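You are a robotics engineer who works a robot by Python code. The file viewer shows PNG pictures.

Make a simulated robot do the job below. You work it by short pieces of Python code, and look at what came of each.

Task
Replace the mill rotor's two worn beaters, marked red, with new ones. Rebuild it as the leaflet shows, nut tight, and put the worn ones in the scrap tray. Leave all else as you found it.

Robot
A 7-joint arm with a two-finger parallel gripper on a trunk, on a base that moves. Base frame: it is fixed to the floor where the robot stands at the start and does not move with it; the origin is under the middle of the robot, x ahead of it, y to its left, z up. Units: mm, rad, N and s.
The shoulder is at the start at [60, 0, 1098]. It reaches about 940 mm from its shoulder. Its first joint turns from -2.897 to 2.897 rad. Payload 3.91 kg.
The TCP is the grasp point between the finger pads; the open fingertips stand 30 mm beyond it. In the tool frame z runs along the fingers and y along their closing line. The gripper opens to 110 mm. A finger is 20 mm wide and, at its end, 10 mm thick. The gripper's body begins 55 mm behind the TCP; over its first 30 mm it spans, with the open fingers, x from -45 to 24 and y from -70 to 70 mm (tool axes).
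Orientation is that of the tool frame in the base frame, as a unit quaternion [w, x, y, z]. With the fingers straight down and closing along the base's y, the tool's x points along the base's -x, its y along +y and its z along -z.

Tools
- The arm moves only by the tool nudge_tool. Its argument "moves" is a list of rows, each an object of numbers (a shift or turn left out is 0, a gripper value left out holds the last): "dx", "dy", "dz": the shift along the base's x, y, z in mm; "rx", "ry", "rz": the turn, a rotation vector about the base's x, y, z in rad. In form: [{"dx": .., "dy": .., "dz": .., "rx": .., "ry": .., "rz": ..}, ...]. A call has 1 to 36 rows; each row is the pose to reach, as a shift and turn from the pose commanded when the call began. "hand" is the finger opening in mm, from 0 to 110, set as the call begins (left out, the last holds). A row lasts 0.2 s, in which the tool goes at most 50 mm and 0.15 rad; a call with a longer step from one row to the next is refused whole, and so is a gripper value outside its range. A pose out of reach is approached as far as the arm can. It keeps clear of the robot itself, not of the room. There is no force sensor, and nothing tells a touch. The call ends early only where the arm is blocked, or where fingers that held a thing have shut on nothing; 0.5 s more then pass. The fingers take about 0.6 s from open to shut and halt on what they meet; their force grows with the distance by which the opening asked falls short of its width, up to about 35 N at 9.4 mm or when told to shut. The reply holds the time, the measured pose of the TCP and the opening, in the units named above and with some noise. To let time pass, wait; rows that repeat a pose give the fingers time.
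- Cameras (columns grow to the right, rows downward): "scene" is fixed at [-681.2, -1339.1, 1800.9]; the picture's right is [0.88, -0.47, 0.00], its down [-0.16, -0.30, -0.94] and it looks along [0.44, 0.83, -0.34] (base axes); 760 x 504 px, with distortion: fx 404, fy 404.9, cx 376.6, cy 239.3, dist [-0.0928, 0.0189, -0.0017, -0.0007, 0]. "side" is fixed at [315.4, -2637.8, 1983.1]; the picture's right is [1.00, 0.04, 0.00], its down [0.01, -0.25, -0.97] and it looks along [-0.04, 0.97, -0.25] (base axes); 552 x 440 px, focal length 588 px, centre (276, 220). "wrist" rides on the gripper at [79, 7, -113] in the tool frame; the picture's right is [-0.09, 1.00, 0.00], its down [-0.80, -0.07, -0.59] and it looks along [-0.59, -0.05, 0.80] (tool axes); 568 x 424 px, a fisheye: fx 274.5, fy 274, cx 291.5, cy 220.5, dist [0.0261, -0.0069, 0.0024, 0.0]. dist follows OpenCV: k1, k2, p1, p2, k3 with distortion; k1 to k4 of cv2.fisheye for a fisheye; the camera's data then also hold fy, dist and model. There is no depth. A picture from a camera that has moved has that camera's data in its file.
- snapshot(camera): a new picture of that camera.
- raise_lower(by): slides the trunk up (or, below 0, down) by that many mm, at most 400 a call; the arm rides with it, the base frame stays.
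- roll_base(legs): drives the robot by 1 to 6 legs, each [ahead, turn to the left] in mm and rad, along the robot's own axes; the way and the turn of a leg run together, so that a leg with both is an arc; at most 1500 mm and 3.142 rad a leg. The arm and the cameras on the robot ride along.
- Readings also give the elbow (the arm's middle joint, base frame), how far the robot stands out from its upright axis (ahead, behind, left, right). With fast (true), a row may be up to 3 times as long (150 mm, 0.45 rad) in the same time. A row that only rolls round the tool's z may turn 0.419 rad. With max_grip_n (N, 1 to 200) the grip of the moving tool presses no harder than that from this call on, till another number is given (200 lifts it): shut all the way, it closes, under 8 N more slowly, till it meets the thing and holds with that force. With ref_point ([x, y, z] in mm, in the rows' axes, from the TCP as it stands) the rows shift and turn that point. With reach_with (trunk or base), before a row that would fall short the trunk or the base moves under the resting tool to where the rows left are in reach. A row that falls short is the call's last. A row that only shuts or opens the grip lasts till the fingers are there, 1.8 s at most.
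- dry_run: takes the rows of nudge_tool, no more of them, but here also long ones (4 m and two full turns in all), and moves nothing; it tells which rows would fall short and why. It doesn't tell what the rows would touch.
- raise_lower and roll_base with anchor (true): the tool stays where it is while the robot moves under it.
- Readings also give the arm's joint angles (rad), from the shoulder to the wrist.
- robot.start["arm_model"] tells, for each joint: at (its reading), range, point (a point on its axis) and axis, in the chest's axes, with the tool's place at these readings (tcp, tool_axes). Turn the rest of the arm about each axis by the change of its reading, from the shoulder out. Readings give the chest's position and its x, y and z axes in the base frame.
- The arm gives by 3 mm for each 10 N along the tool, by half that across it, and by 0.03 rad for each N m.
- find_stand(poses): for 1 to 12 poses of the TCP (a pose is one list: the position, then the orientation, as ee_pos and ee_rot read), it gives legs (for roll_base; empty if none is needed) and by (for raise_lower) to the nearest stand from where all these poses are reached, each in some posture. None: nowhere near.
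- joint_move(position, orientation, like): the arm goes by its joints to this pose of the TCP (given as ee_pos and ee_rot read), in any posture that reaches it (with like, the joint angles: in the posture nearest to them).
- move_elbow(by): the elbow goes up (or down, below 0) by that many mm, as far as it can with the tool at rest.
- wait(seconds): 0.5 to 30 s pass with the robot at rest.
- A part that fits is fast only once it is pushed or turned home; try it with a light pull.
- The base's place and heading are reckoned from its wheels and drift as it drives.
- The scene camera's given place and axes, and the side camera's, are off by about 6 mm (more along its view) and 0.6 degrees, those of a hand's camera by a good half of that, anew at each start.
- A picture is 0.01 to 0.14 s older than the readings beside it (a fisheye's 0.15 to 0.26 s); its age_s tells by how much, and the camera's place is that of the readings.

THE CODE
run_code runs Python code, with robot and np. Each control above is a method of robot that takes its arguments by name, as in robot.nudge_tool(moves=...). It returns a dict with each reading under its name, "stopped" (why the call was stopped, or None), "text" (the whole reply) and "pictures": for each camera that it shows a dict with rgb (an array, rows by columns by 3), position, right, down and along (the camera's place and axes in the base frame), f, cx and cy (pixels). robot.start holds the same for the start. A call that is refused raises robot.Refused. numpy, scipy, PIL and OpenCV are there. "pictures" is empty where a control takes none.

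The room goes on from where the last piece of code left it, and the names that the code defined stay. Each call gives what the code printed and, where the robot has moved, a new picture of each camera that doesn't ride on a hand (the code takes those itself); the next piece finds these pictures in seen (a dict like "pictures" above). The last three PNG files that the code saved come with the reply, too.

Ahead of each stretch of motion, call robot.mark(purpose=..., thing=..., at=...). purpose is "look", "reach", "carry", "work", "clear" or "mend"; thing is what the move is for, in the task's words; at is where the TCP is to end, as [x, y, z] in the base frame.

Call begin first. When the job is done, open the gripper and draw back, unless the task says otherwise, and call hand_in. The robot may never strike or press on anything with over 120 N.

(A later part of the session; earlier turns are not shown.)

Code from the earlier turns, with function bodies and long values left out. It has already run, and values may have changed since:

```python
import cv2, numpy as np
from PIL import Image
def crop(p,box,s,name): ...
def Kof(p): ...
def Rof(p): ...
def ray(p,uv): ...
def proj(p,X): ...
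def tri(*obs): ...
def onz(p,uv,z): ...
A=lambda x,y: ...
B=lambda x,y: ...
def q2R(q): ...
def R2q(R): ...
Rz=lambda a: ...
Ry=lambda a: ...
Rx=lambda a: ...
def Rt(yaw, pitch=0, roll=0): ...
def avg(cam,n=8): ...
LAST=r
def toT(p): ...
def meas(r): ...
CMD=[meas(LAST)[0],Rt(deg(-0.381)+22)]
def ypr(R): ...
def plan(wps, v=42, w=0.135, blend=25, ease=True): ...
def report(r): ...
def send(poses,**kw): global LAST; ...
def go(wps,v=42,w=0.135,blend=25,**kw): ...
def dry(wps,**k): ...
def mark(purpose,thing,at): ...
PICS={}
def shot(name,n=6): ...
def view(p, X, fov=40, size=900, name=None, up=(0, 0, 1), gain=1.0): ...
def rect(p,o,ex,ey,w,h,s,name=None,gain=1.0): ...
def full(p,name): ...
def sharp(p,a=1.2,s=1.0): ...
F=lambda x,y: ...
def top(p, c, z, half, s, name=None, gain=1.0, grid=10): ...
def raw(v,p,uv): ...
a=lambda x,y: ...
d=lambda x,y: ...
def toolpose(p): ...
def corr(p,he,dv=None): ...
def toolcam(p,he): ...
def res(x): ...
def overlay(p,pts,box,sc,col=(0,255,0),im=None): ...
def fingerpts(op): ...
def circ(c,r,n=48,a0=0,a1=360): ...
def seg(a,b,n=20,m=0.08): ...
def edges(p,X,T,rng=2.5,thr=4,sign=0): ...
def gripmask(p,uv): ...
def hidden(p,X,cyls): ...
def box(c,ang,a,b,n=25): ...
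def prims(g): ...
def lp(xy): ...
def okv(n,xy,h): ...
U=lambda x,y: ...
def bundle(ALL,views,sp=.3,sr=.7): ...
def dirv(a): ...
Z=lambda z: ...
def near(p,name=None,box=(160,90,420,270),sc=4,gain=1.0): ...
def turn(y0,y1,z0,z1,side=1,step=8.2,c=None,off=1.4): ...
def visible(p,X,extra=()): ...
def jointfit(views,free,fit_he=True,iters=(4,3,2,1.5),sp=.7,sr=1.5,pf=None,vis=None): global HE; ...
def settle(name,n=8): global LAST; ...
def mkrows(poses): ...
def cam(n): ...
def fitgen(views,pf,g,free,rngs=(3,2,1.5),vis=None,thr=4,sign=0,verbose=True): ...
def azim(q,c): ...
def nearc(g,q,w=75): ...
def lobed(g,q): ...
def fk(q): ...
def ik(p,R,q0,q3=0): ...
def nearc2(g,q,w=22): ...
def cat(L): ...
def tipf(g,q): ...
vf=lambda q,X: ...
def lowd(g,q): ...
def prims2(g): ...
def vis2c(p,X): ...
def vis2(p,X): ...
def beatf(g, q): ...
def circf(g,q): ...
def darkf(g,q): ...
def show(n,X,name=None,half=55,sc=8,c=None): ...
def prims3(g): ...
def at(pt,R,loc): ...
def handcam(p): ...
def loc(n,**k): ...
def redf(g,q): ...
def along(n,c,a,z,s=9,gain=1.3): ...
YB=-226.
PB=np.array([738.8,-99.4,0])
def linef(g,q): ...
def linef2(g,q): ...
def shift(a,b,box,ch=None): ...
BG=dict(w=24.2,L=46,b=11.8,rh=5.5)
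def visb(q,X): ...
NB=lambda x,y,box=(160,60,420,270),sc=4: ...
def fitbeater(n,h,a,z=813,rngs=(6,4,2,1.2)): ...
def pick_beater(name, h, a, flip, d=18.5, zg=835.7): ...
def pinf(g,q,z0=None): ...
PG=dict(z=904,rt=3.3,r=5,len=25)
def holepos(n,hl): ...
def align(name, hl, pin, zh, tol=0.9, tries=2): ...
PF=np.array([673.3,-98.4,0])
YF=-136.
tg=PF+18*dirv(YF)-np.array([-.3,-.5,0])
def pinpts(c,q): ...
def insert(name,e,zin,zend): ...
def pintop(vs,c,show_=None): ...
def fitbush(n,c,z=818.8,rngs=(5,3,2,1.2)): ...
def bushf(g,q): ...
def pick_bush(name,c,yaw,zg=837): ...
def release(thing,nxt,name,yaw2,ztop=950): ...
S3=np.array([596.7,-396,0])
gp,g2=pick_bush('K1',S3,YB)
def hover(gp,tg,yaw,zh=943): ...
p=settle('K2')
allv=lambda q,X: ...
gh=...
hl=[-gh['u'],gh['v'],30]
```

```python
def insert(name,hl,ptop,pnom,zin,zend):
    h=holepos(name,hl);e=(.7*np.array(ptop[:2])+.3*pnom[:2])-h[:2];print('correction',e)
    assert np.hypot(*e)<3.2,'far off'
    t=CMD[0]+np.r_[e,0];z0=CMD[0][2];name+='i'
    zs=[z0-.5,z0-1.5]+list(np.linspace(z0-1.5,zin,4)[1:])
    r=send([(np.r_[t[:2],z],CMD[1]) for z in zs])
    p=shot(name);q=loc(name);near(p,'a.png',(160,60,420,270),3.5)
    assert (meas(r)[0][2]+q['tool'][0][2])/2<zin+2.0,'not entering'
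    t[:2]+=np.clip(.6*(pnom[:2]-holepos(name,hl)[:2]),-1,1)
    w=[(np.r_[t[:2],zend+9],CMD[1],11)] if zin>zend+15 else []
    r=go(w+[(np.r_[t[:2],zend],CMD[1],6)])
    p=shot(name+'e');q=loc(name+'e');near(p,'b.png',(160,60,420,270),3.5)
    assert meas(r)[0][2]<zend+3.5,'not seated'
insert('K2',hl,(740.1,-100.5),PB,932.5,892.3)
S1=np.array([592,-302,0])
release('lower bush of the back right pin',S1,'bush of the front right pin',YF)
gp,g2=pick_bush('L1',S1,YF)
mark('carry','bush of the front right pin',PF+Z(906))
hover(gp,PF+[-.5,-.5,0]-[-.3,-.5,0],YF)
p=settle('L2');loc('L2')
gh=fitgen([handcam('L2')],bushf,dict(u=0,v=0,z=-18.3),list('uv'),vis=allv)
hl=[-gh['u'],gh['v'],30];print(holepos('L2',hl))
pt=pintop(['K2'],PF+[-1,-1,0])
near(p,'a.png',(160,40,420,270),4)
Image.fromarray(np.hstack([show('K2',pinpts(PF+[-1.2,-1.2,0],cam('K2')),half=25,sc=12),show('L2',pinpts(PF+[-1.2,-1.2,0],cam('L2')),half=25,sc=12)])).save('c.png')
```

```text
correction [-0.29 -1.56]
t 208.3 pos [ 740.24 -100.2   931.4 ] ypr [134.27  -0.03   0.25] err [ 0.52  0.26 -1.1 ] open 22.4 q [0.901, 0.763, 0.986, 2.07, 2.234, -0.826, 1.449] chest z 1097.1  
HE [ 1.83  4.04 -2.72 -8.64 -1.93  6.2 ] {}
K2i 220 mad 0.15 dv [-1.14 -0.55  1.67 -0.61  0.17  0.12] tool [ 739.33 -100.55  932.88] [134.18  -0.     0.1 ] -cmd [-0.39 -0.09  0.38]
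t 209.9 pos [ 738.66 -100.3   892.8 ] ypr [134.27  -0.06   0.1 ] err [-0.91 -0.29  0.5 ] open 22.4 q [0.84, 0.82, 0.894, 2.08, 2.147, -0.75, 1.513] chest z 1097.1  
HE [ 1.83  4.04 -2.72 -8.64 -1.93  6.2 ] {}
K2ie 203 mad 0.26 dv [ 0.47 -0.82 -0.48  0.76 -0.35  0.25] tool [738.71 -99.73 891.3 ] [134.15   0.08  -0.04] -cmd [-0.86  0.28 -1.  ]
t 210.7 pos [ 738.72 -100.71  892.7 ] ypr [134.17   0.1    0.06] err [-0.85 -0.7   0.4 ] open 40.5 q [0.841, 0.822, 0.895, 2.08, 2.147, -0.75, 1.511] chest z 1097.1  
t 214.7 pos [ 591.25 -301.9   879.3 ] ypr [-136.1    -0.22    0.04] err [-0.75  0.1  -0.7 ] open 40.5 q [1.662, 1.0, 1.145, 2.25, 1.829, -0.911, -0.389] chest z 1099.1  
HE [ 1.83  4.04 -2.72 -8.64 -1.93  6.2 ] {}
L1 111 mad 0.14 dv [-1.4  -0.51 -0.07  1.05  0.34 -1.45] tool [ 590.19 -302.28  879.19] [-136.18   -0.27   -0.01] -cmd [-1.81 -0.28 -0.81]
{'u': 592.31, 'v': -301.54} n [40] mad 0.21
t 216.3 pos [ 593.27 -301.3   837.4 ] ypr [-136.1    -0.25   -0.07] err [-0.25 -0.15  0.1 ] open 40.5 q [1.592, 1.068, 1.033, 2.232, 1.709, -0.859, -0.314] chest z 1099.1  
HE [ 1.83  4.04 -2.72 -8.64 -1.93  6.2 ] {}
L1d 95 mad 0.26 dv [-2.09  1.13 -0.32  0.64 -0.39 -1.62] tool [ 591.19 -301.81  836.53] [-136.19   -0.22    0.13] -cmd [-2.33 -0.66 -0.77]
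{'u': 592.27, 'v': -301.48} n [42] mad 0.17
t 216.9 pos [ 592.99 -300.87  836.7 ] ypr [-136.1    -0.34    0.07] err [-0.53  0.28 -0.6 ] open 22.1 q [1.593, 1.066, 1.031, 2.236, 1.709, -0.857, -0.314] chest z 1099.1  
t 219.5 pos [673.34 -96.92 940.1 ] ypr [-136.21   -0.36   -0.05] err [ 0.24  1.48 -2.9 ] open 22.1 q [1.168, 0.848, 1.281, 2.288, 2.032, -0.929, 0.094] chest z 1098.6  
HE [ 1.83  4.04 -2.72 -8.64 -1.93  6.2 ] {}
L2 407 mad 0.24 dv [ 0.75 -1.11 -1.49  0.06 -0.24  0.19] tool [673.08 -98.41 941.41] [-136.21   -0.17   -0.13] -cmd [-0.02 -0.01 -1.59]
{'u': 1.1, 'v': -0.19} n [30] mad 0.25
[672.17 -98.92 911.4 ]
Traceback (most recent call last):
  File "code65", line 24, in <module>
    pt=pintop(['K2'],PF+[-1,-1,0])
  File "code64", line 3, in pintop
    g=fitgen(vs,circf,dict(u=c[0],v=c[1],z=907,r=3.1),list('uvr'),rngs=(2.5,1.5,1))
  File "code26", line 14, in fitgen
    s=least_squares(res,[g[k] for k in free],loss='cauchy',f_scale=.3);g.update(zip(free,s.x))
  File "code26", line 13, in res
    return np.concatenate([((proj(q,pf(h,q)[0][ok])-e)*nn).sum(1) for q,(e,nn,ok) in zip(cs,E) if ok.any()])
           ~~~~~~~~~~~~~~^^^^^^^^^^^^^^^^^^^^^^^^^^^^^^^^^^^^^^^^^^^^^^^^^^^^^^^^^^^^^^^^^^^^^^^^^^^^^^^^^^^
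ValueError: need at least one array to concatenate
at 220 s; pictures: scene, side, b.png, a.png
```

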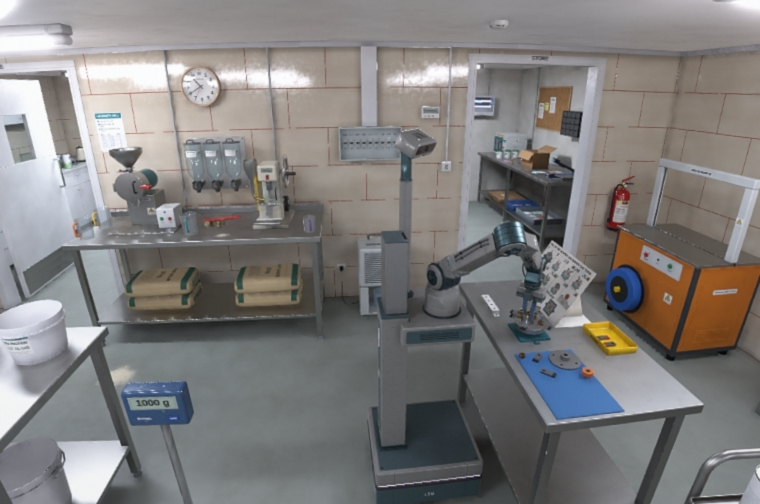

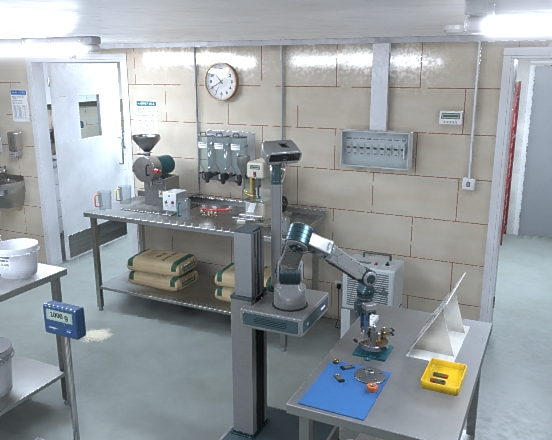

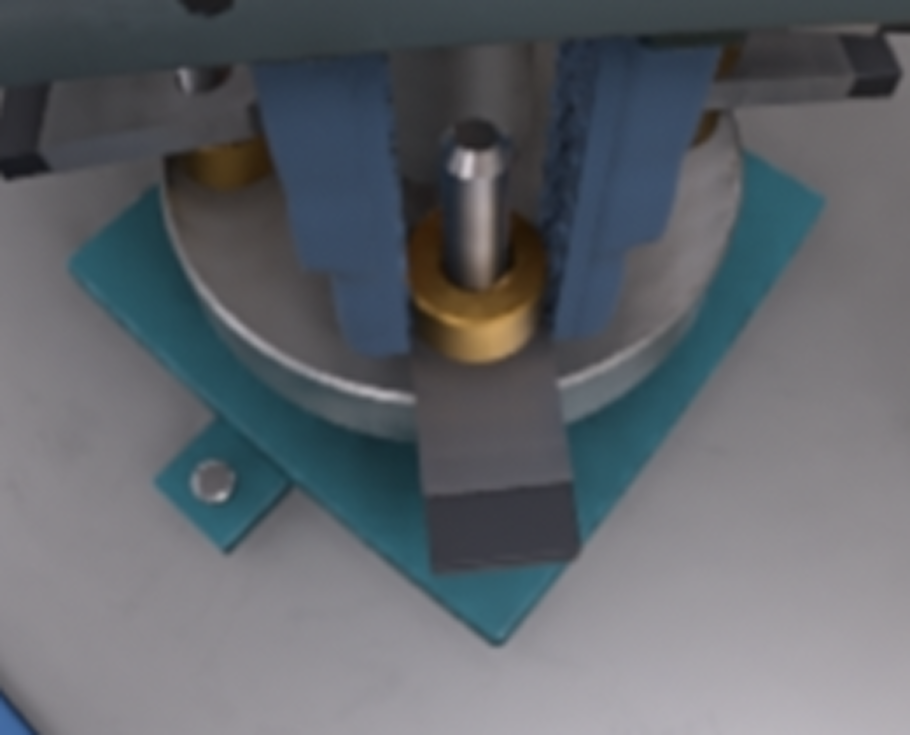

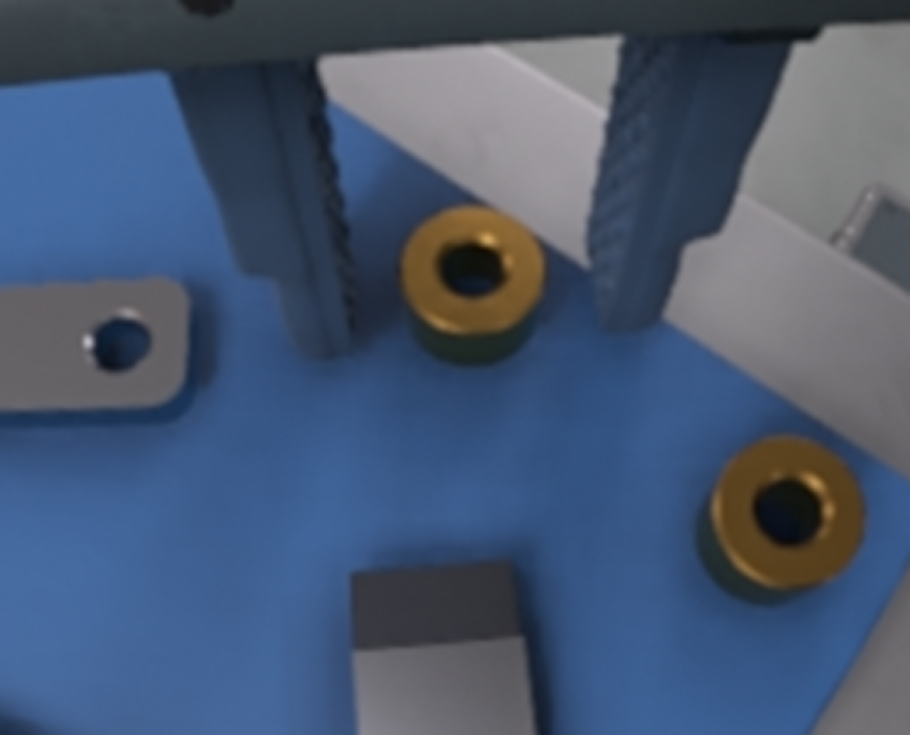

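```python
near(PICS['L2'],'a.png',(160,40,420,270),4)
Image.fromarray(np.hstack([show('K2',pinpts(PF+[-1.2,-1.2,0],cam('K2')),half=25,sc=12),show('L2',pinpts(PF+[-1.2,-1.2,0],cam('L2')),half=25,sc=12)])).save('c.png')
ptB=pintop(['L2'],PB)
```

```text
{'u': 739.08, 'v': -100.19, 'r': 3.53} n [35] mad 0.20
at 220 s; pictures: a.png, c.png
```

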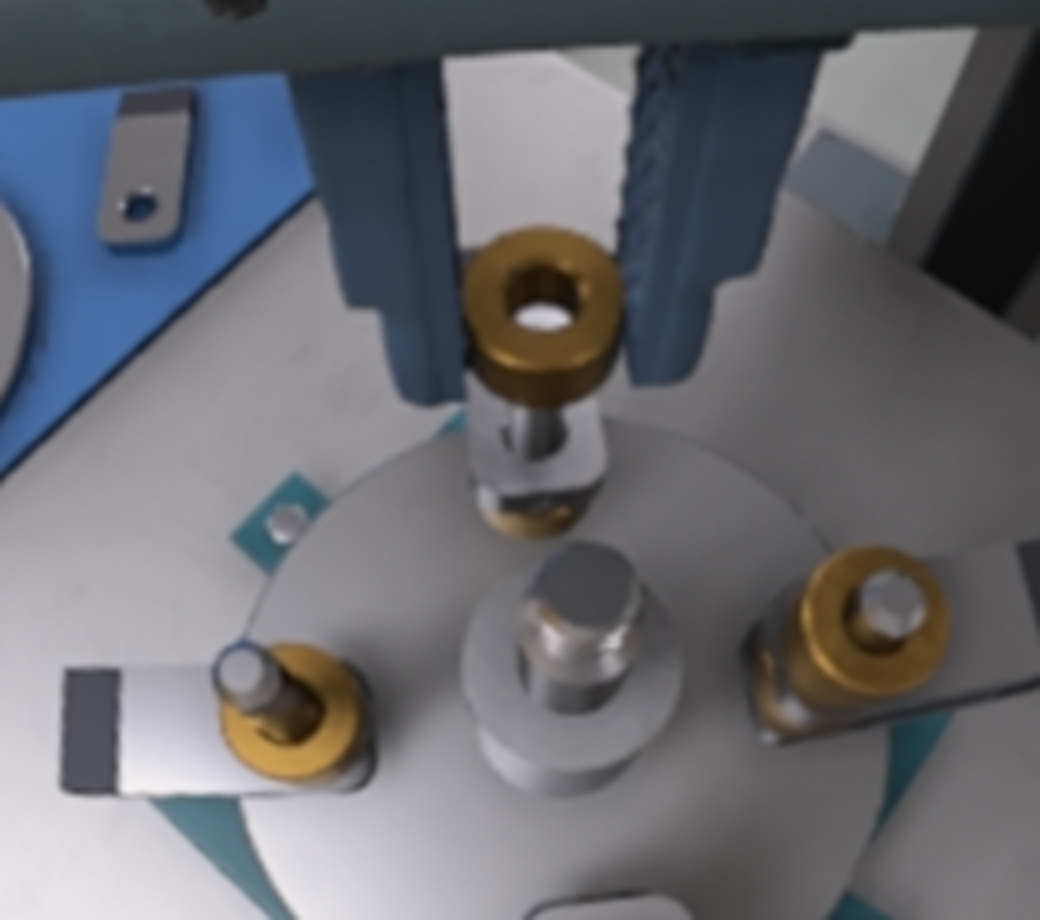

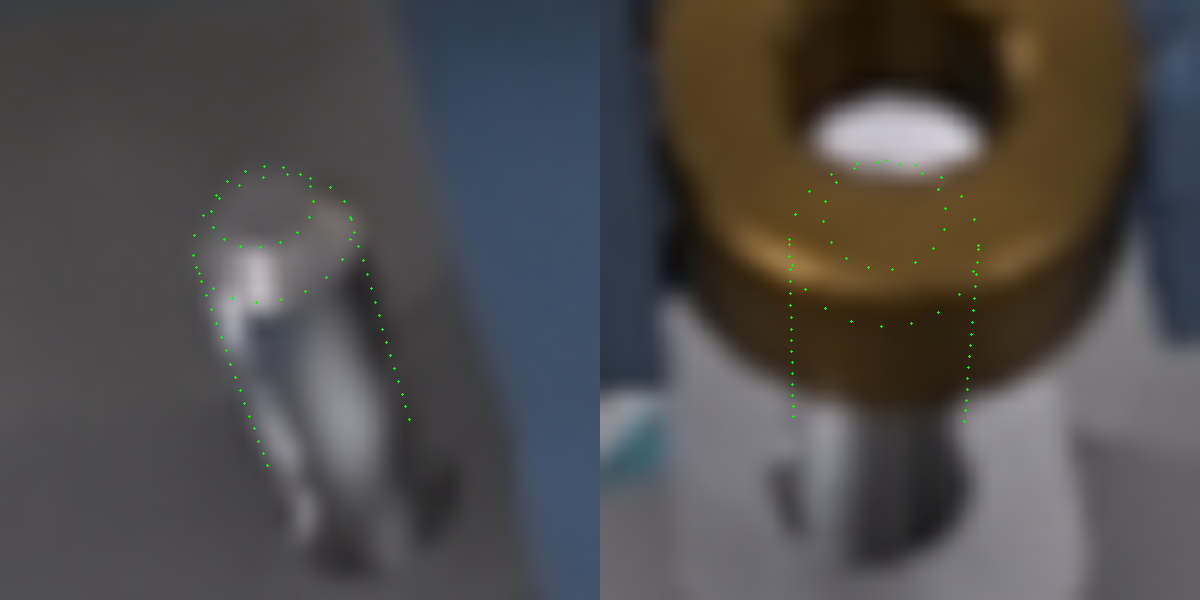

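```python
insert('L2',hl,(672.5,-99.6),PF,932.5,907)
M2h=np.array([640.5,-342.3,0])
release('bush of the front right pin',M2h+18*dirv(-46),'upper beater of the back right pin',YB)
gp,g2=pick_beater('O1',M2h,-46,True,d=18)
mark('carry','upper beater of the back right pin',PB+18*dirv(-46)+Z(905))
hover(gp,np.array([739,-99.9,0])+18*dirv(-46)-[-.8,-.4,0],YB)
p=settle('O2');loc('O2')
gh=fitgen([handcam('O2')],beatf,dict(u=18,v=0,z=-23.3,a=180,p=0,**BG),list('uva'),vis=visb,rngs=(4,2,1.5))
hl=[-gh['u'],gh['v'],27];print(holepos('O2',hl))
near(p,'a.png',(160,40,420,270),4);show(handcam('O2'),beatf(gh,None)[0],'c.png',sc=6);
```

```text
correction [ 0.57 -0.32]
t 221.4 pos [673.21 -97.94 932.5 ] ypr [-136.1    -0.22    0.04] err [-0.46  0.78  0.  ] open 22.1 q [1.152, 0.859, 1.253, 2.29, 2.005, -0.913, 0.108] chest z 1098.9  
HE [ 1.83  4.04 -2.72 -8.64 -1.93  6.2 ] {}
L2i 399 mad 0.24 dv [ 0.41  0.82  1.21  0.06  0.45 -0.08] tool [673.14 -98.84 933.25] [-136.18   -0.17    0.01] -cmd [-0.52 -0.11  0.75]
t 222.4 pos [674.26 -96.55 906.4 ] ypr [-136.21   -0.36   -0.05] err [-0.01  1.58 -0.6 ] open 22.1 q [1.1, 0.894, 1.175, 2.295, 1.929, -0.871, 0.161] chest z 1099.0  
HE [ 1.83  4.04 -2.72 -8.64 -1.93  6.2 ] {}
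L2ie 365 mad 0.25 dv [ 0.37 -0.4   1.06  0.58  0.19 -1.11] tool [674.07 -98.09 907.6 ] [-136.28   -0.2    -0.07] -cmd [-0.21  0.04  0.6 ]
t 223.0 pos [674.39 -96.6  906.3 ] ypr [-136.21   -0.36   -0.05] err [ 0.12  1.52 -0.7 ] open 40.7 q [1.1, 0.894, 1.173, 2.293, 1.929, -0.871, 0.161] chest z 1099.0  
t 227.0 pos [ 651.97 -355.56  878.7 ] ypr [134.18  -0.06   0.1 ] err [-1.04 -0.31 -1.3 ] open 40.7 q [1.391, 0.88, 0.85, 1.977, 2.154, -0.77, 0.867] chest z 1099.2  
HE [ 1.83  4.04 -2.72 -8.64 -1.93  6.2 ] {}
O1 243 mad 0.36 dv [-0.18 -0.95 -1.12  0.5   0.31  1.05] tool [ 650.64 -356.56  877.89] [134.1    0.12   0.07] -cmd [-2.37 -1.31 -2.11]
{'u': 640.14, 'v': -342.27, 'a': -46.55} n [74] mad 0.15
t 228.6 pos [ 654.86 -353.1   837.1 ] ypr [133.6   -0.06   0.09] err [0.6  1.21 0.8 ] open 40.4 q [1.335, 0.956, 0.777, 1.965, 2.061, -0.709, 0.949] chest z 1099.1  
HE [ 1.83  4.04 -2.72 -8.64 -1.93  6.2 ] {}
O1d 213 mad 0.39 dv [-0.83 -0.02 -0.66  2.02 -0.27  1.17] tool [ 652.73 -354.28  834.98] [133.64  -0.03  -0.01] -cmd [-1.52  0.03 -1.32]
{'u': 639.78, 'v': -342.14, 'a': -46.72} n [63] mad 0.16
Traceback (most recent call last):
  File "code67", line 5, in <module>
    gp,g2=pick_beater('O1',M2h,-46,True,d=18)
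          ~~~~~~~~~~~^^^^^^^^^^^^^^^^^^^^^^^^
  File "code58", line 15, in pick_beater
    assert meas(r)[0][2]<zg+3.2 and g2['n']>70 and np.hypot(g['u']-g2['u'],g['v']-g2['v'])<2.5,'check failed'
           ^^^^^^^^^^^^^^^^^^^^^^^^^^^^^^^^^^^^^^^^^^^^^^^^^^^^^^^^^^^^^^^^^^^^^^^^^^^^^^^^^^^
AssertionError: check failed
at 229 s; pictures: scene, side, b.png, a.png
```

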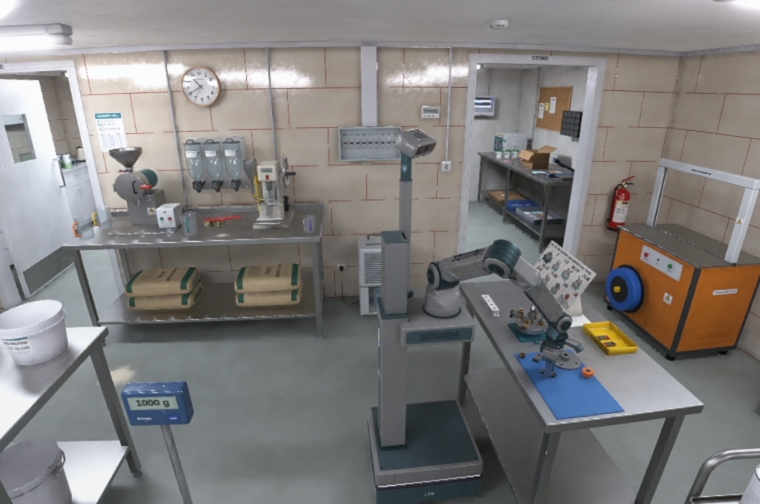

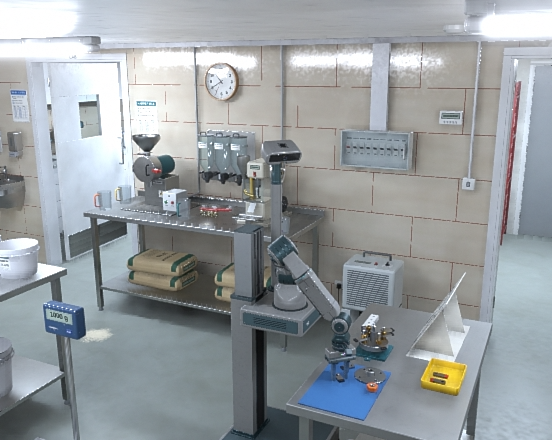

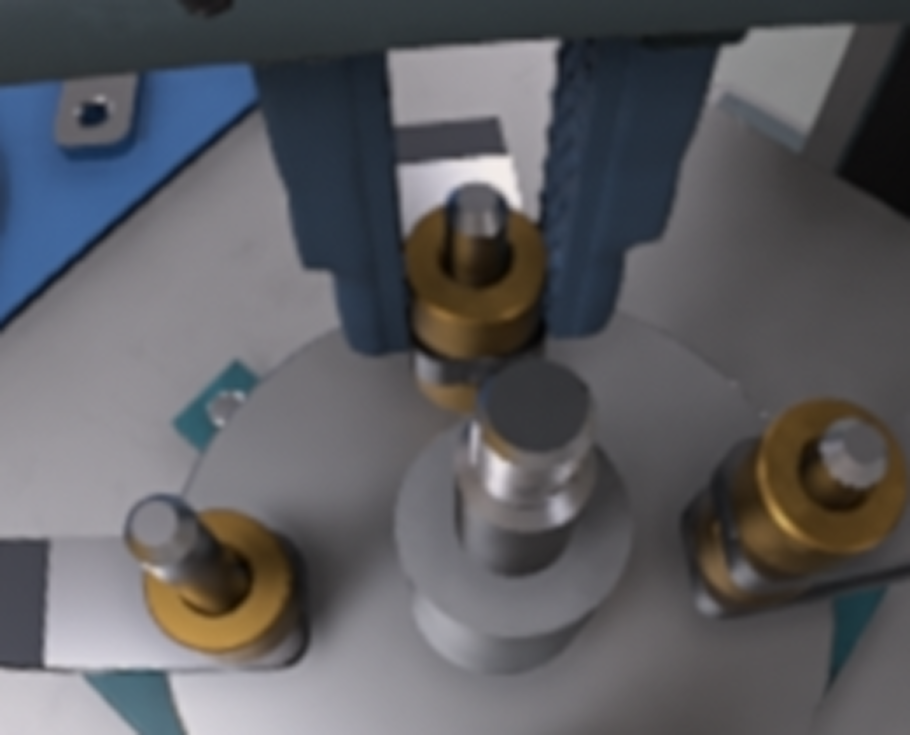

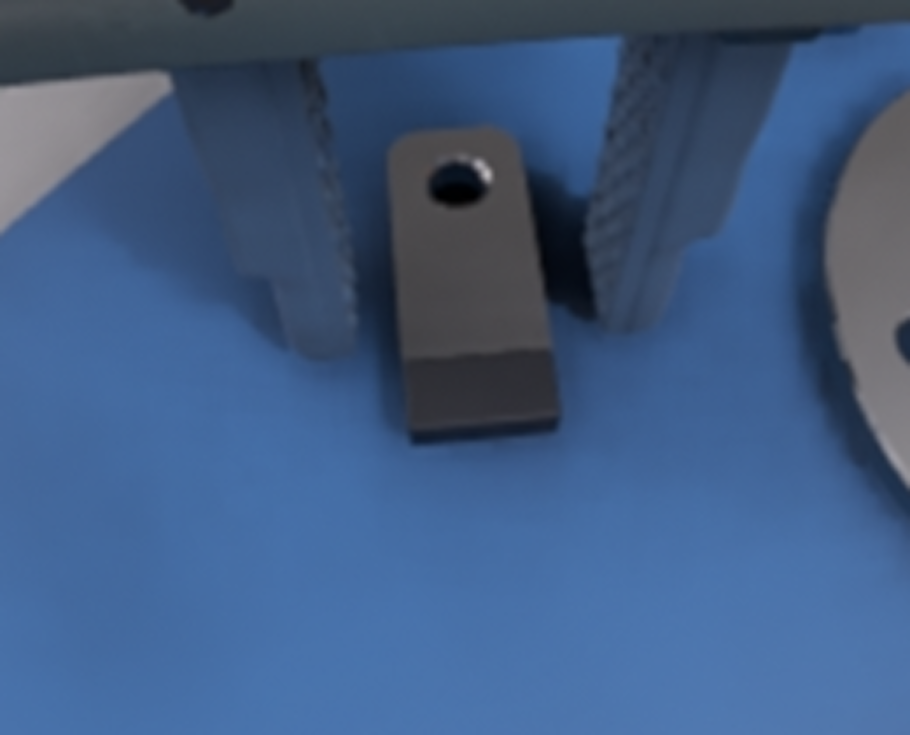

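```python
def fitbeater(n,h,a,z=813,rngs=(6,4,2,1.2)):
    g=fitgen([n],beatf,dict(u=h[0],v=h[1],z=z,a=a,p=0,**BG),list('uva'),rngs=rngs,thr=2.5)
    q=cam(n);X,T=beatf(g,q);e,nn,ok=edges(q,X,T,1.2,2.5);g['n']=int(ok.sum());return g
r=send([(CMD[0],CMD[1])],hand=0);assert 20<r['opening']<26
gp=CMD[0]*[1,1,0]
mark('carry','upper beater of the back right pin',PB+19*dirv(-46)+Z(905))
hover(gp,np.array([739,-99.9,0])+19.3*dirv(-46)-[-.8,-.4,0],YB)
p=settle('O2');loc('O2')
gh=fitgen([handcam('O2')],beatf,dict(u=19.5,v=0,z=-22.8,a=180,p=0,**BG),list('uva'),vis=visb,rngs=(4,2,1.5),thr=2.5)
hl=[-gh['u'],gh['v'],27];print(holepos('O2',hl))
near(p,'a.png',(160,40,420,270),4);show(handcam('O2'),beatf(gh,None)[0],'c.png',sc=6);
```

```text
t 229.5 pos [ 654.99 -353.15  837.4 ] ypr [133.6   -0.06   0.09] err [0.73 1.15 1.1 ] open 23.4 q [1.337, 0.956, 0.778, 1.965, 2.059, -0.709, 0.949] chest z 1099.0  
t 232.4 pos [ 752.43 -114.36  941.5 ] ypr [134.17   0.03   0.16] err [-0.78 -0.98 -1.5 ] open 23.4 q [0.904, 0.75, 0.97, 2.018, 2.286, -0.848, 1.37] chest z 1098.4  
HE [ 1.83  4.04 -2.72 -8.64 -1.93  6.2 ] {}
O2 228 mad 0.26 dv [-0.92  0.12 -1.13  1.38 -0.68  1.69] tool [ 752.12 -114.1   941.33] [134.16  -0.06   0.04] -cmd [-1.08 -0.72 -1.67]
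{'u': 20.48, 'v': -0.15, 'a': 179.73} n [55] mad 0.60
[737.97 -99.33 914.31]
at 233 s; pictures: scene, side, a.png, c.png
```

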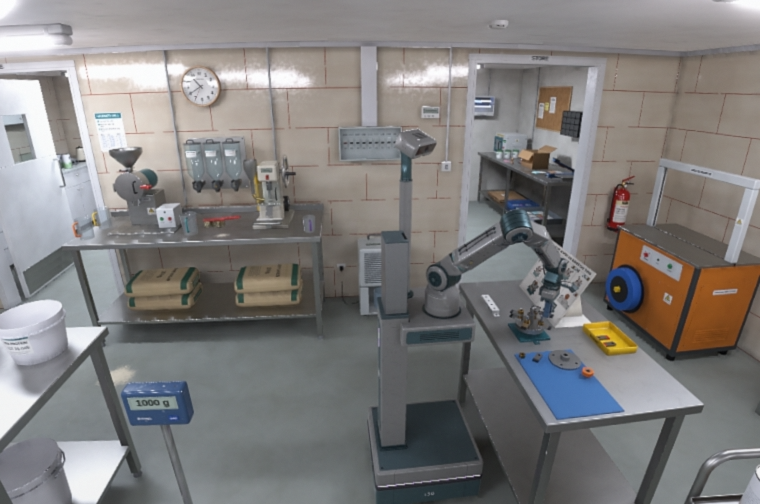

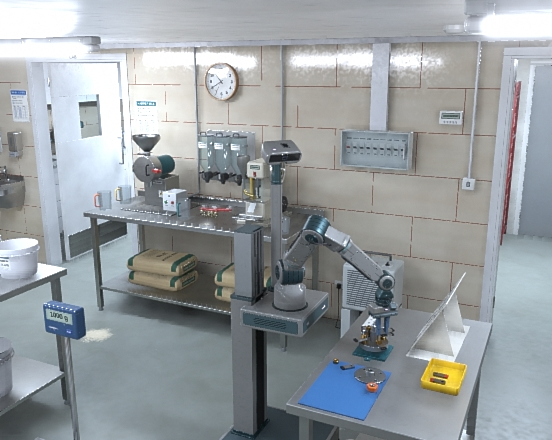

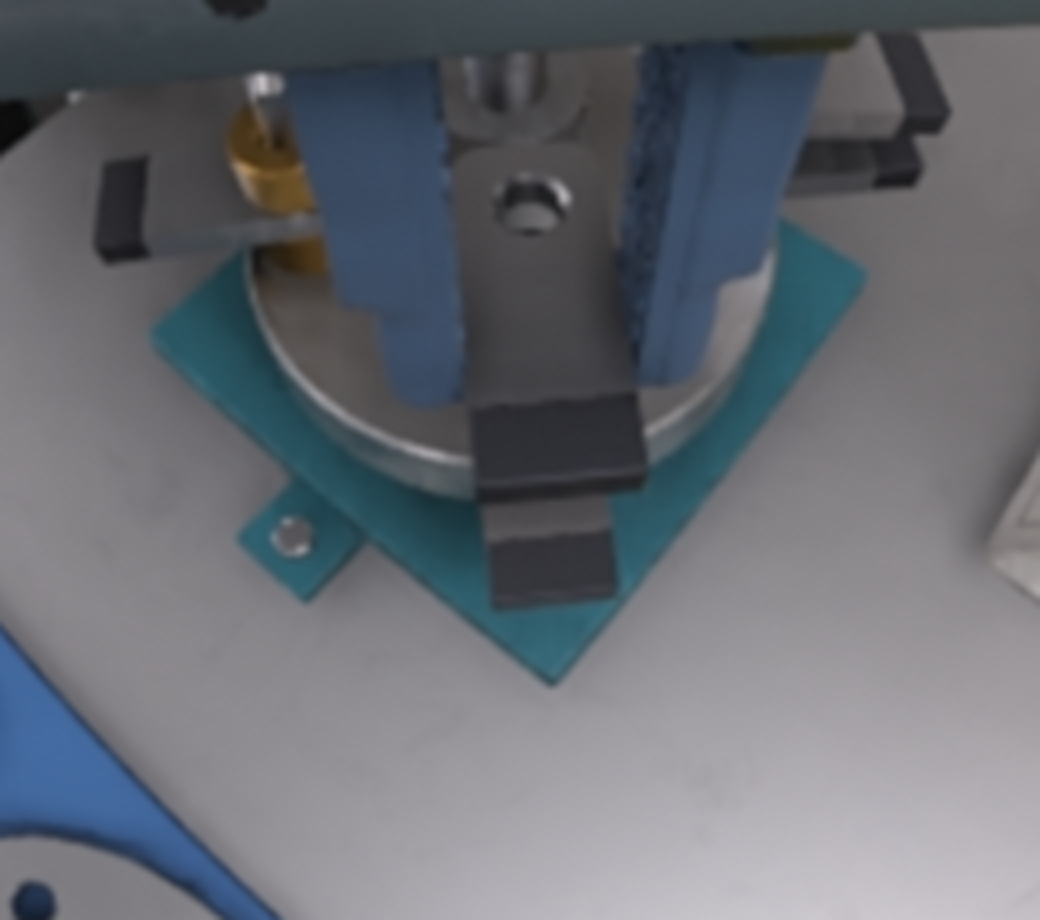

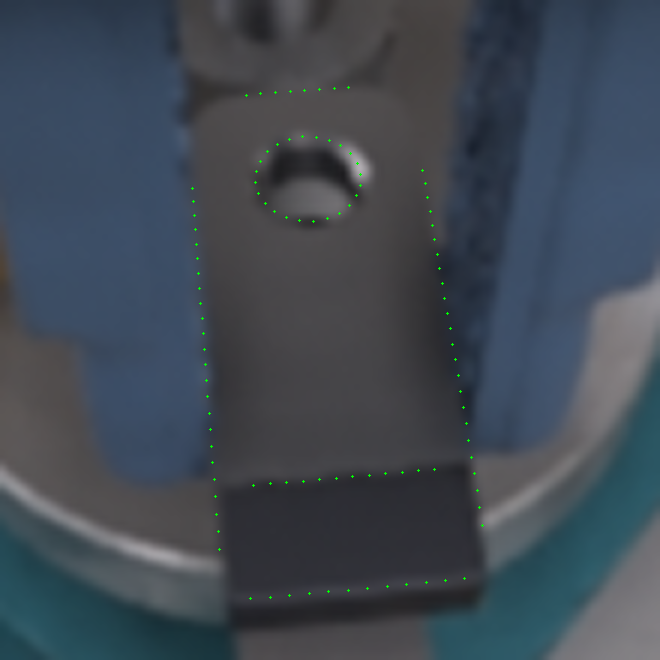

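```python
hl=[-20,-.15,27]
insert('O2',hl,(739.1,-100.1),PB,932,905)
M1h=np.array([667.2,-245.3,0])
release('upper beater of the back right pin',M1h+18*dirv(-136.5),'upper beater of the front right pin',-136.5)
gp,g2=pick_beater('P1',M1h,-136.5,False,d=18)
mark('carry','upper beater of the front right pin',PF+18*dirv(YF)+Z(919))
hover(gp,np.array([672.8,-99,0])+17.7*dirv(YF)-[-.2,-.3,0],YF)
p=settle('P2');loc('P2')
gh=fitgen([handcam('P2')],beatf,dict(u=-17.5,v=0,z=-23.2,a=0,p=0,**BG),list('uva'),vis=visb,rngs=(4,2,1.5),thr=2.5)
hl=[-gh['u'],gh['v'],27];print(holepos('P2',hl))
near(p,'a.png',(160,40,420,270),4)
Image.fromarray(np.hstack([show(handcam('P2'),beatf(gh,None)[0],half=55,sc=6),show('P2',pinpts(PF+[-.8,-1.1,0],cam('P2')),half=30,sc=11)])).save('c.png')
```

```text
correction [ 0.71 -0.21]
t 234.2 pos [ 753.99 -115.03  931.5 ] ypr [134.17   0.03   0.16] err [ 0.08 -1.43 -0.5 ] open 23.4 q [0.887, 0.768, 0.946, 2.018, 2.265, -0.831, 1.384] chest z 1098.4  
HE [ 1.83  4.04 -2.72 -8.64 -1.93  6.2 ] {}
O2i 198 mad 0.23 dv [-0.97 -0.29  0.29  0.05 -0.47 -0.3 ] tool [ 753.09 -114.72  931.4 ] [134.17   0.01   0.16] -cmd [-0.82 -1.13 -0.6 ]
t 235.5 pos [ 754.24 -112.98  905.1 ] ypr [134.17   0.03   0.16] err [0.58 0.06 0.1 ] open 23.4 q [0.845, 0.808, 0.888, 2.025, 2.211, -0.78, 1.426] chest z 1098.4  
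HE [ 1.83  4.04 -2.72 -8.64 -1.93  6.2 ] {}
O2ie 182 mad 0.22 dv [-0.33 -0.29 -1.26  1.36 -1.18  2.78] tool [ 752.31 -113.19  903.29] [134.22  -0.02  -0.07] -cmd [-1.35 -0.15 -1.71]
t 236.2 pos [ 753.84 -113.04  904.9 ] ypr [134.18  -0.06   0.1 ] err [ 0.17  0.   -0.1 ] open 40.6 q [0.846, 0.808, 0.888, 2.026, 2.211, -0.778, 1.426] chest z 1098.4  
t 240.2 pos [ 654.91 -256.87  879.  ] ypr [-136.44   -0.      0.  ] err [ 0.77  0.82 -1.  ] open 40.6 q [1.422, 0.99, 1.101, 2.175, 1.88, -0.899, -0.257] chest z 1099.3  
HE [ 1.83  4.04 -2.72 -8.64 -1.93  6.2 ] {}
P1 277 mad 0.26 dv [-0.28 -0.07 -1.43  2.22  0.46 -1.58] tool [ 653.2  -256.5   878.79] [-136.5    -0.05   -0.08] -cmd [-0.95  1.19 -1.21]
{'u': 667.36, 'v': -245.19, 'a': -136.64} n [103] mad 0.17
t 241.7 pos [ 655.77 -257.92  835.2 ] ypr [-136.44    0.09   -0.13] err [ 0.61  0.1  -1.1 ] open 40.6 q [1.37, 1.065, 1.011, 2.155, 1.768, -0.857, -0.195] chest z 1099.4  
HE [ 1.83  4.04 -2.72 -8.64 -1.93  6.2 ] {}
P1d 241 mad 0.25 dv [-0.68 -0.03  2.33  1.8  -0.38  0.23] tool [ 653.71 -257.51  838.15] [-136.42   -0.07   -0.12] -cmd [-1.45  0.51  1.85]
{'u': 667.3, 'v': -245.0, 'a': -136.35} n [100] mad 0.18
t 242.3 pos [ 655.94 -258.07  835.2 ] ypr [-136.44   -0.      0.  ] err [ 0.78 -0.05 -1.1 ] open 23.4 q [1.37, 1.065, 1.011, 2.157, 1.766, -0.855, -0.194] chest z 1099.3  
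t 244.6 pos [ 657.82 -108.69  942.7 ] ypr [-135.85   -0.09    0.13] err [-2.45  2.3  -0.3 ] open 23.4 q [1.222, 0.808, 1.283, 2.327, 2.049, -0.899, 0.054] chest z 1097.5  
HE [ 1.83  4.04 -2.72 -8.64 -1.93  6.2 ] {}
P2 373 mad 0.22 dv [-0.16  0.65 -0.57  1.8   1.69  0.28] tool [ 657.65 -110.57  942.57] [-136.      0.04    0.02] -cmd [-2.62  0.42 -0.43]
{'u': -17.74, 'v': -0.28, 'a': 0.61} n [62] mad 0.27
[670.21 -98.06 915.56]
at 245 s; pictures: scene, side, b.png, a.png, c.png
```

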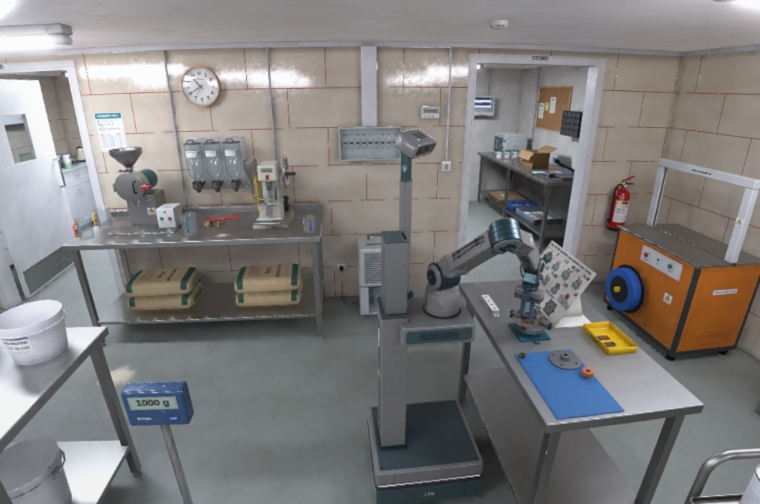

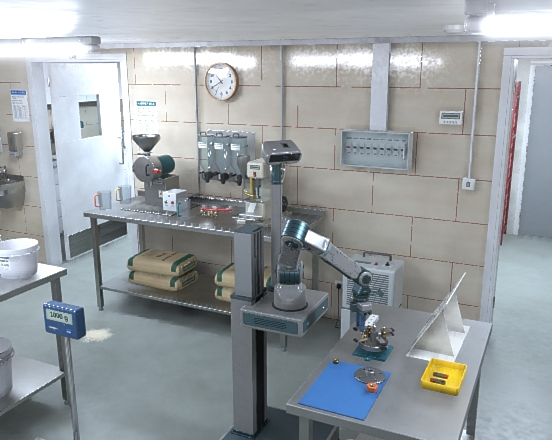

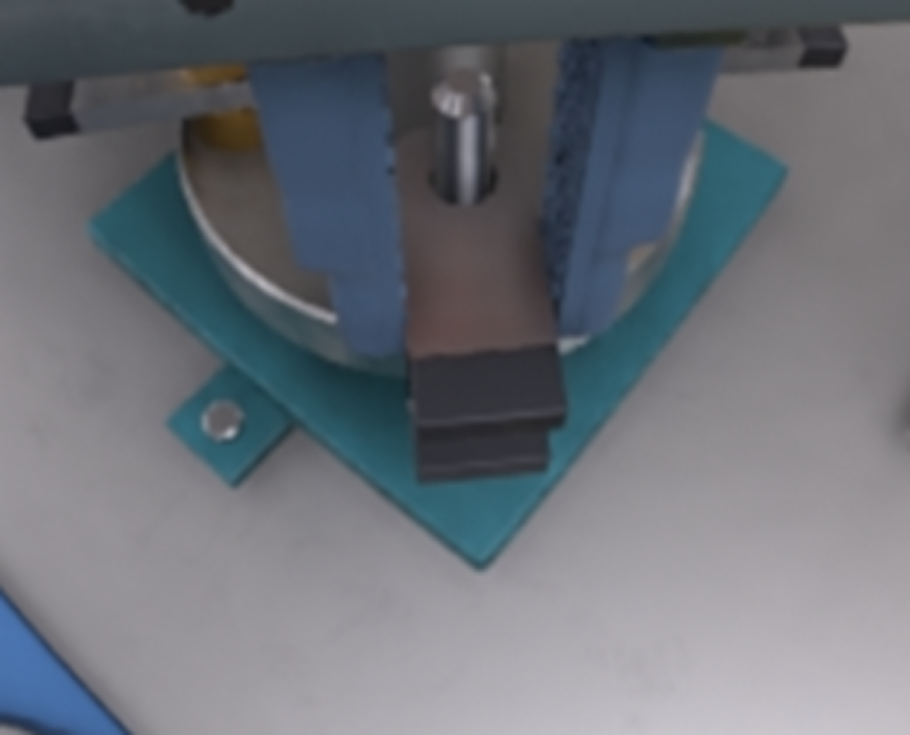

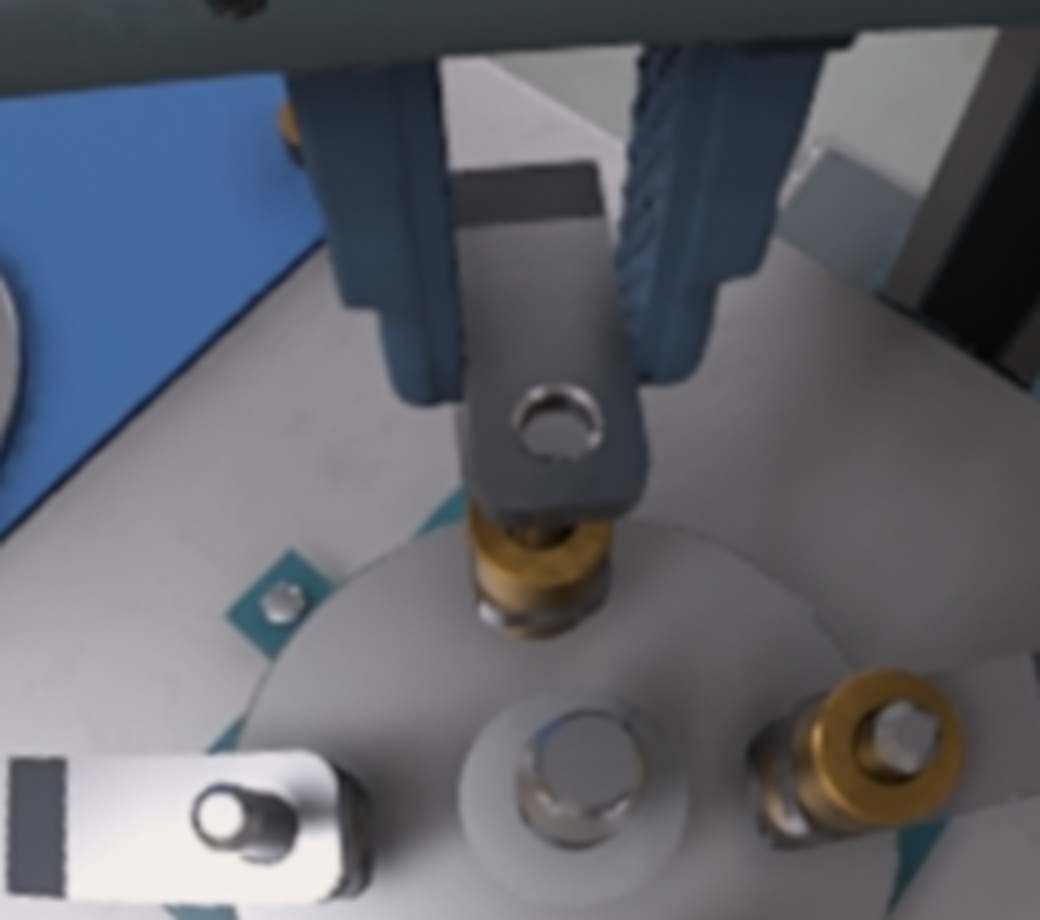

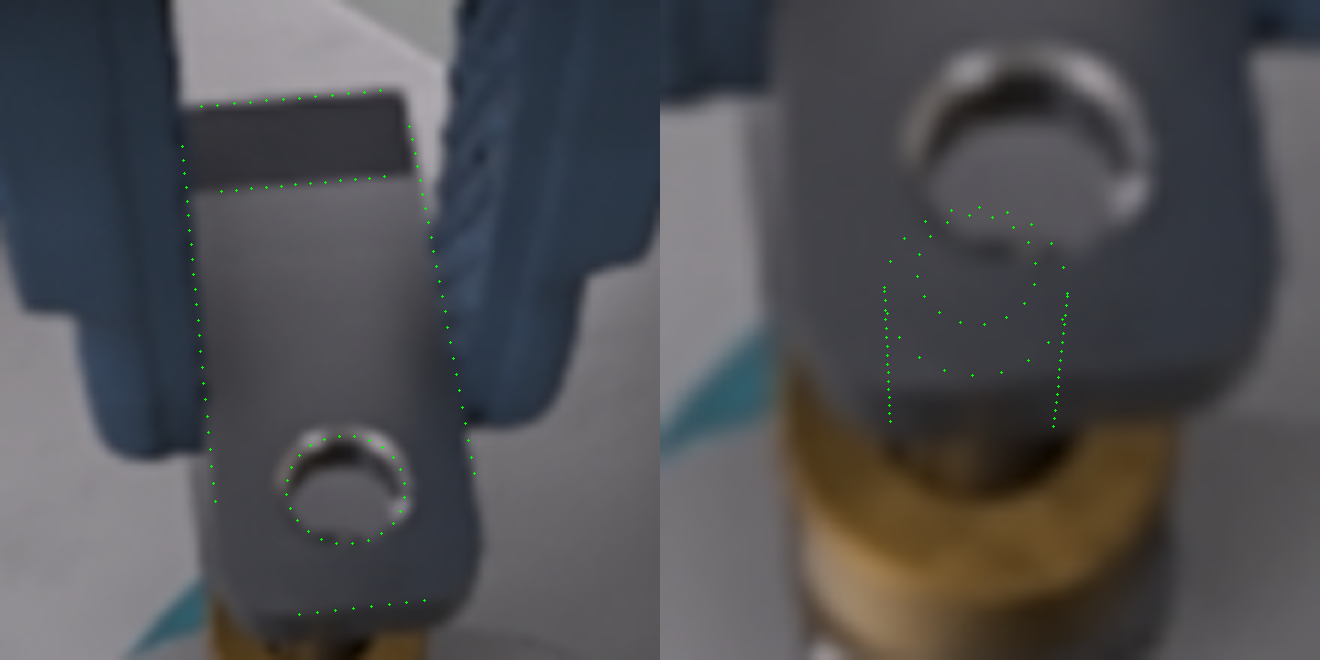

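```python
ptB=pintop(['P2'],PB+[1,-1,0])
t=CMD[0]+[2.4,-.3,-2.5]
send([((CMD[0]+t)/2+[.6,0,0],CMD[1]),(t,CMD[1])])
p=settle('P3');loc('P3');print(holepos('P3',hl))
Image.fromarray(np.hstack([show(n,pinpts(PF,cam(n)),half=25,sc=11) for n in('J1','P2','P3')])).save('c.png')
```

```text
{'u': 740.37, 'v': -99.96, 'r': 3.08} n [40] mad 0.12
t 245.8 pos [ 660.93 -111.32  940.4 ] ypr [-135.85   -0.09    0.13] err [-1.74 -0.02 -0.1 ] open 23.4 q [1.211, 0.817, 1.269, 2.318, 2.04, -0.897, 0.054] chest z 1097.5  
HE [ 1.83  4.04 -2.72 -8.64 -1.93  6.2 ] {}
P3 375 mad 0.25 dv [-0.33 -1.19  0.1   0.97  1.47  1.1 ] tool [ 660.93 -111.8   939.56] [-136.01    0.07    0.01] -cmd [-1.74 -0.51 -0.94]
[673.47 -99.31 912.54]
at 246 s; pictures: scene, side, c.png
```

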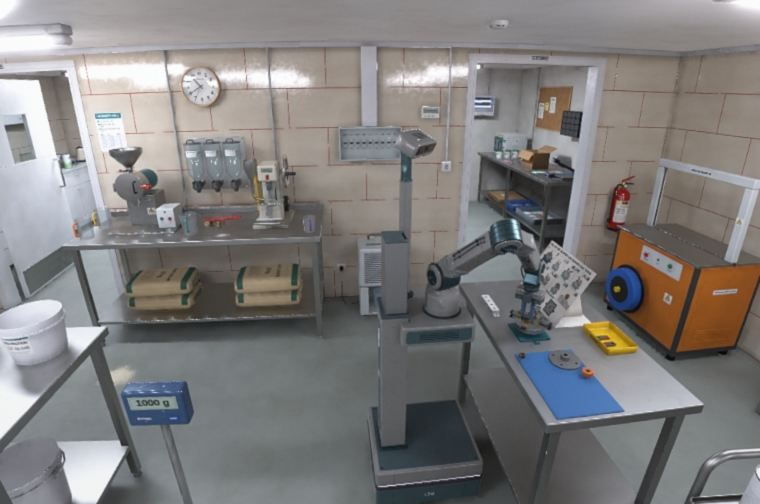

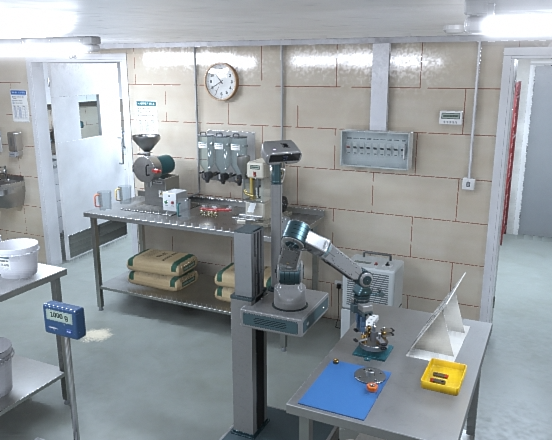

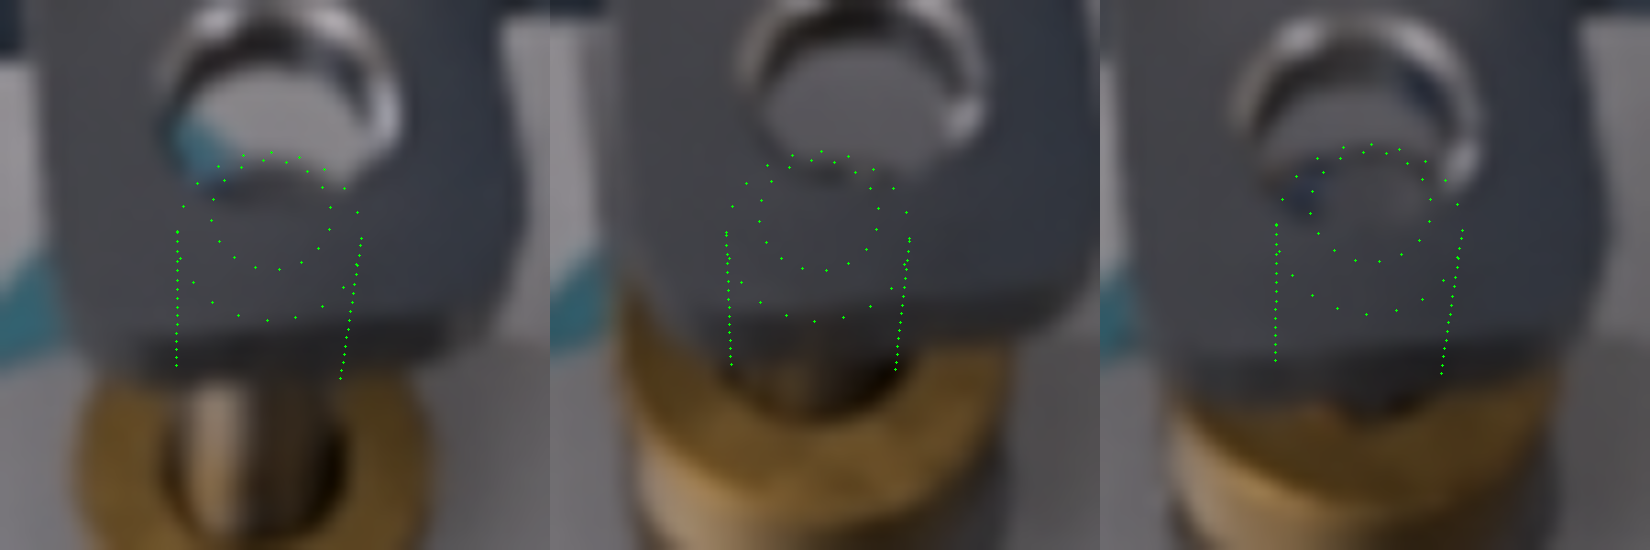

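```python
insert('P3',hl,(673.2,-98.7),PF,932,920)
S2=np.array([597.3,-238,0])
release('upper beater of the front right pin',S2,'top bush of the back right pin',YB)
gp,g2=pick_bush('Q1',S2,YB)
mark('carry','top bush of the back right pin',PB+Z(915))
tg=np.array([739.8,-99.8,0])-[-.5,-.3,0]
go([(gp+Z(890),CMD[1],24),(gp+[30,15,957],Rt(YB)),(tg+[-16,-19,958],Rt(YB)),(tg+Z(954),Rt(YB),20),(tg+Z(943),Rt(YB),8)],blend=30)
assert LAST['opening']>20
p=settle('Q3');loc('Q3')
gh=fitgen([handcam('Q3')],bushf,dict(u=0,v=0,z=-18.3),list('uv'),vis=allv)
hl=[-gh['u'],gh['v'],30];print(holepos('Q3',hl))
near(p,'a.png',(130,40,450,270),4);show('Q3',pinpts(ptB,cam('Q3')),'c.png',half=25,sc=11);
```

```text
correction [-0.24  0.7 ]
t 247.6 pos [ 661.95 -111.44  931.7 ] ypr [-135.85    0.02    0.11] err [-0.47 -0.84 -0.3 ] open 23.4 q [1.192, 0.826, 1.243, 2.32, 2.018, -0.885, 0.072] chest z 1097.5  
HE [ 1.83  4.04 -2.72 -8.64 -1.93  6.2 ] {}
P3i 372 mad 0.24 dv [-0.4  -0.08  0.57  0.93  1.16 -0.57] tool [ 661.25 -111.04  933.  ] [-136.03    0.12    0.04] -cmd [-1.17 -0.44  1.  ]
t 248.7 pos [ 663.14 -111.18  918.9 ] ypr [-135.99   -0.09    0.13] err [ 1.01 -0.68 -1.1 ] open 23.4 q [1.166, 0.843, 1.203, 2.321, 1.977, -0.862, 0.098] chest z 1097.5  
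HE [ 1.83  4.04 -2.72 -8.64 -1.93  6.2 ] {}
P3ie 370 mad 0.25 dv [ 0.22  0.38  1.41  0.13  0.5  -0.21] tool [ 661.56 -111.19  920.  ] [-136.08    0.09    0.03] -cmd [-0.56 -0.69 -0.  ]
t 249.3 pos [ 663.23 -111.14  918.9 ] ypr [-135.99   -0.09    0.13] err [ 1.1  -0.64 -1.1 ] open 39.8 q [1.171, 0.853, 1.211, 2.321, 1.97, -0.874, 0.105] chest z 1097.4  
t 253.0 pos [ 596.29 -236.98  879.2 ] ypr [133.86  -0.06  -0.32] err [-1.01  1.02 -0.8 ] open 39.8 q [1.299, 0.682, 0.803, 2.363, 2.047, -0.531, 1.215] chest z 1098.4  
HE [ 1.83  4.04 -2.72 -8.64 -1.93  6.2 ] {}
Q1 233 mad 0.25 dv [-0.62 -0.44 -0.19  1.9   0.38 -0.22] tool [ 594.81 -238.76  878.38] [134.01  -0.03  -0.37] -cmd [-2.49 -0.76 -1.62]
{'u': 596.98, 'v': -238.96} n [44] mad 0.08
t 254.8 pos [ 597.62 -237.85  837.4 ] ypr [133.86  -0.03  -0.16] err [-0.92  0.48  0.1 ] open 39.8 q [1.196, 0.777, 0.674, 2.344, 1.854, -0.469, 1.384] chest z 1098.5  
HE [ 1.83  4.04 -2.72 -8.64 -1.93  6.2 ] {}
Q1d 190 mad 0.38 dv [-0.61 -0.34 -0.49  2.7  -1.23  0.21] tool [ 597.33 -239.    835.85] [133.97   0.06  -0.47] -cmd [-1.2  -0.67 -1.45]
{'u': 597.21, 'v': -238.83} n [44] mad 0.09
t 255.4 pos [ 597.62 -237.85  837.3 ] ypr [133.86  -0.03  -0.16] err [-0.92  0.48  0.  ] open 22.2 q [1.196, 0.778, 0.674, 2.344, 1.854, -0.469, 1.384] chest z 1098.5  
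t 258.1 pos [739.69 -99.12 943.4 ] ypr [134.02  -0.03  -0.16] err [-0.61  0.38  0.4 ] open 22.2 q [0.89, 0.716, 0.963, 2.072, 2.302, -0.808, 1.4] chest z 1098.8  
HE [ 1.83  4.04 -2.72 -8.64 -1.93  6.2 ] {}
Q3 219 mad 0.24 dv [-0.24 -1.48 -0.98  0.57 -1.26  1.77] tool [739.06 -99.74 942.22] [134.06   0.11  -0.2 ] -cmd [-1.24 -0.24 -0.78]
{'u': 0.6, 'v': 0.06} n [29] mad 0.23
[738.64 -99.24 912.22]
at 259 s; pictures: scene, side, b.png, a.png, c.png
```

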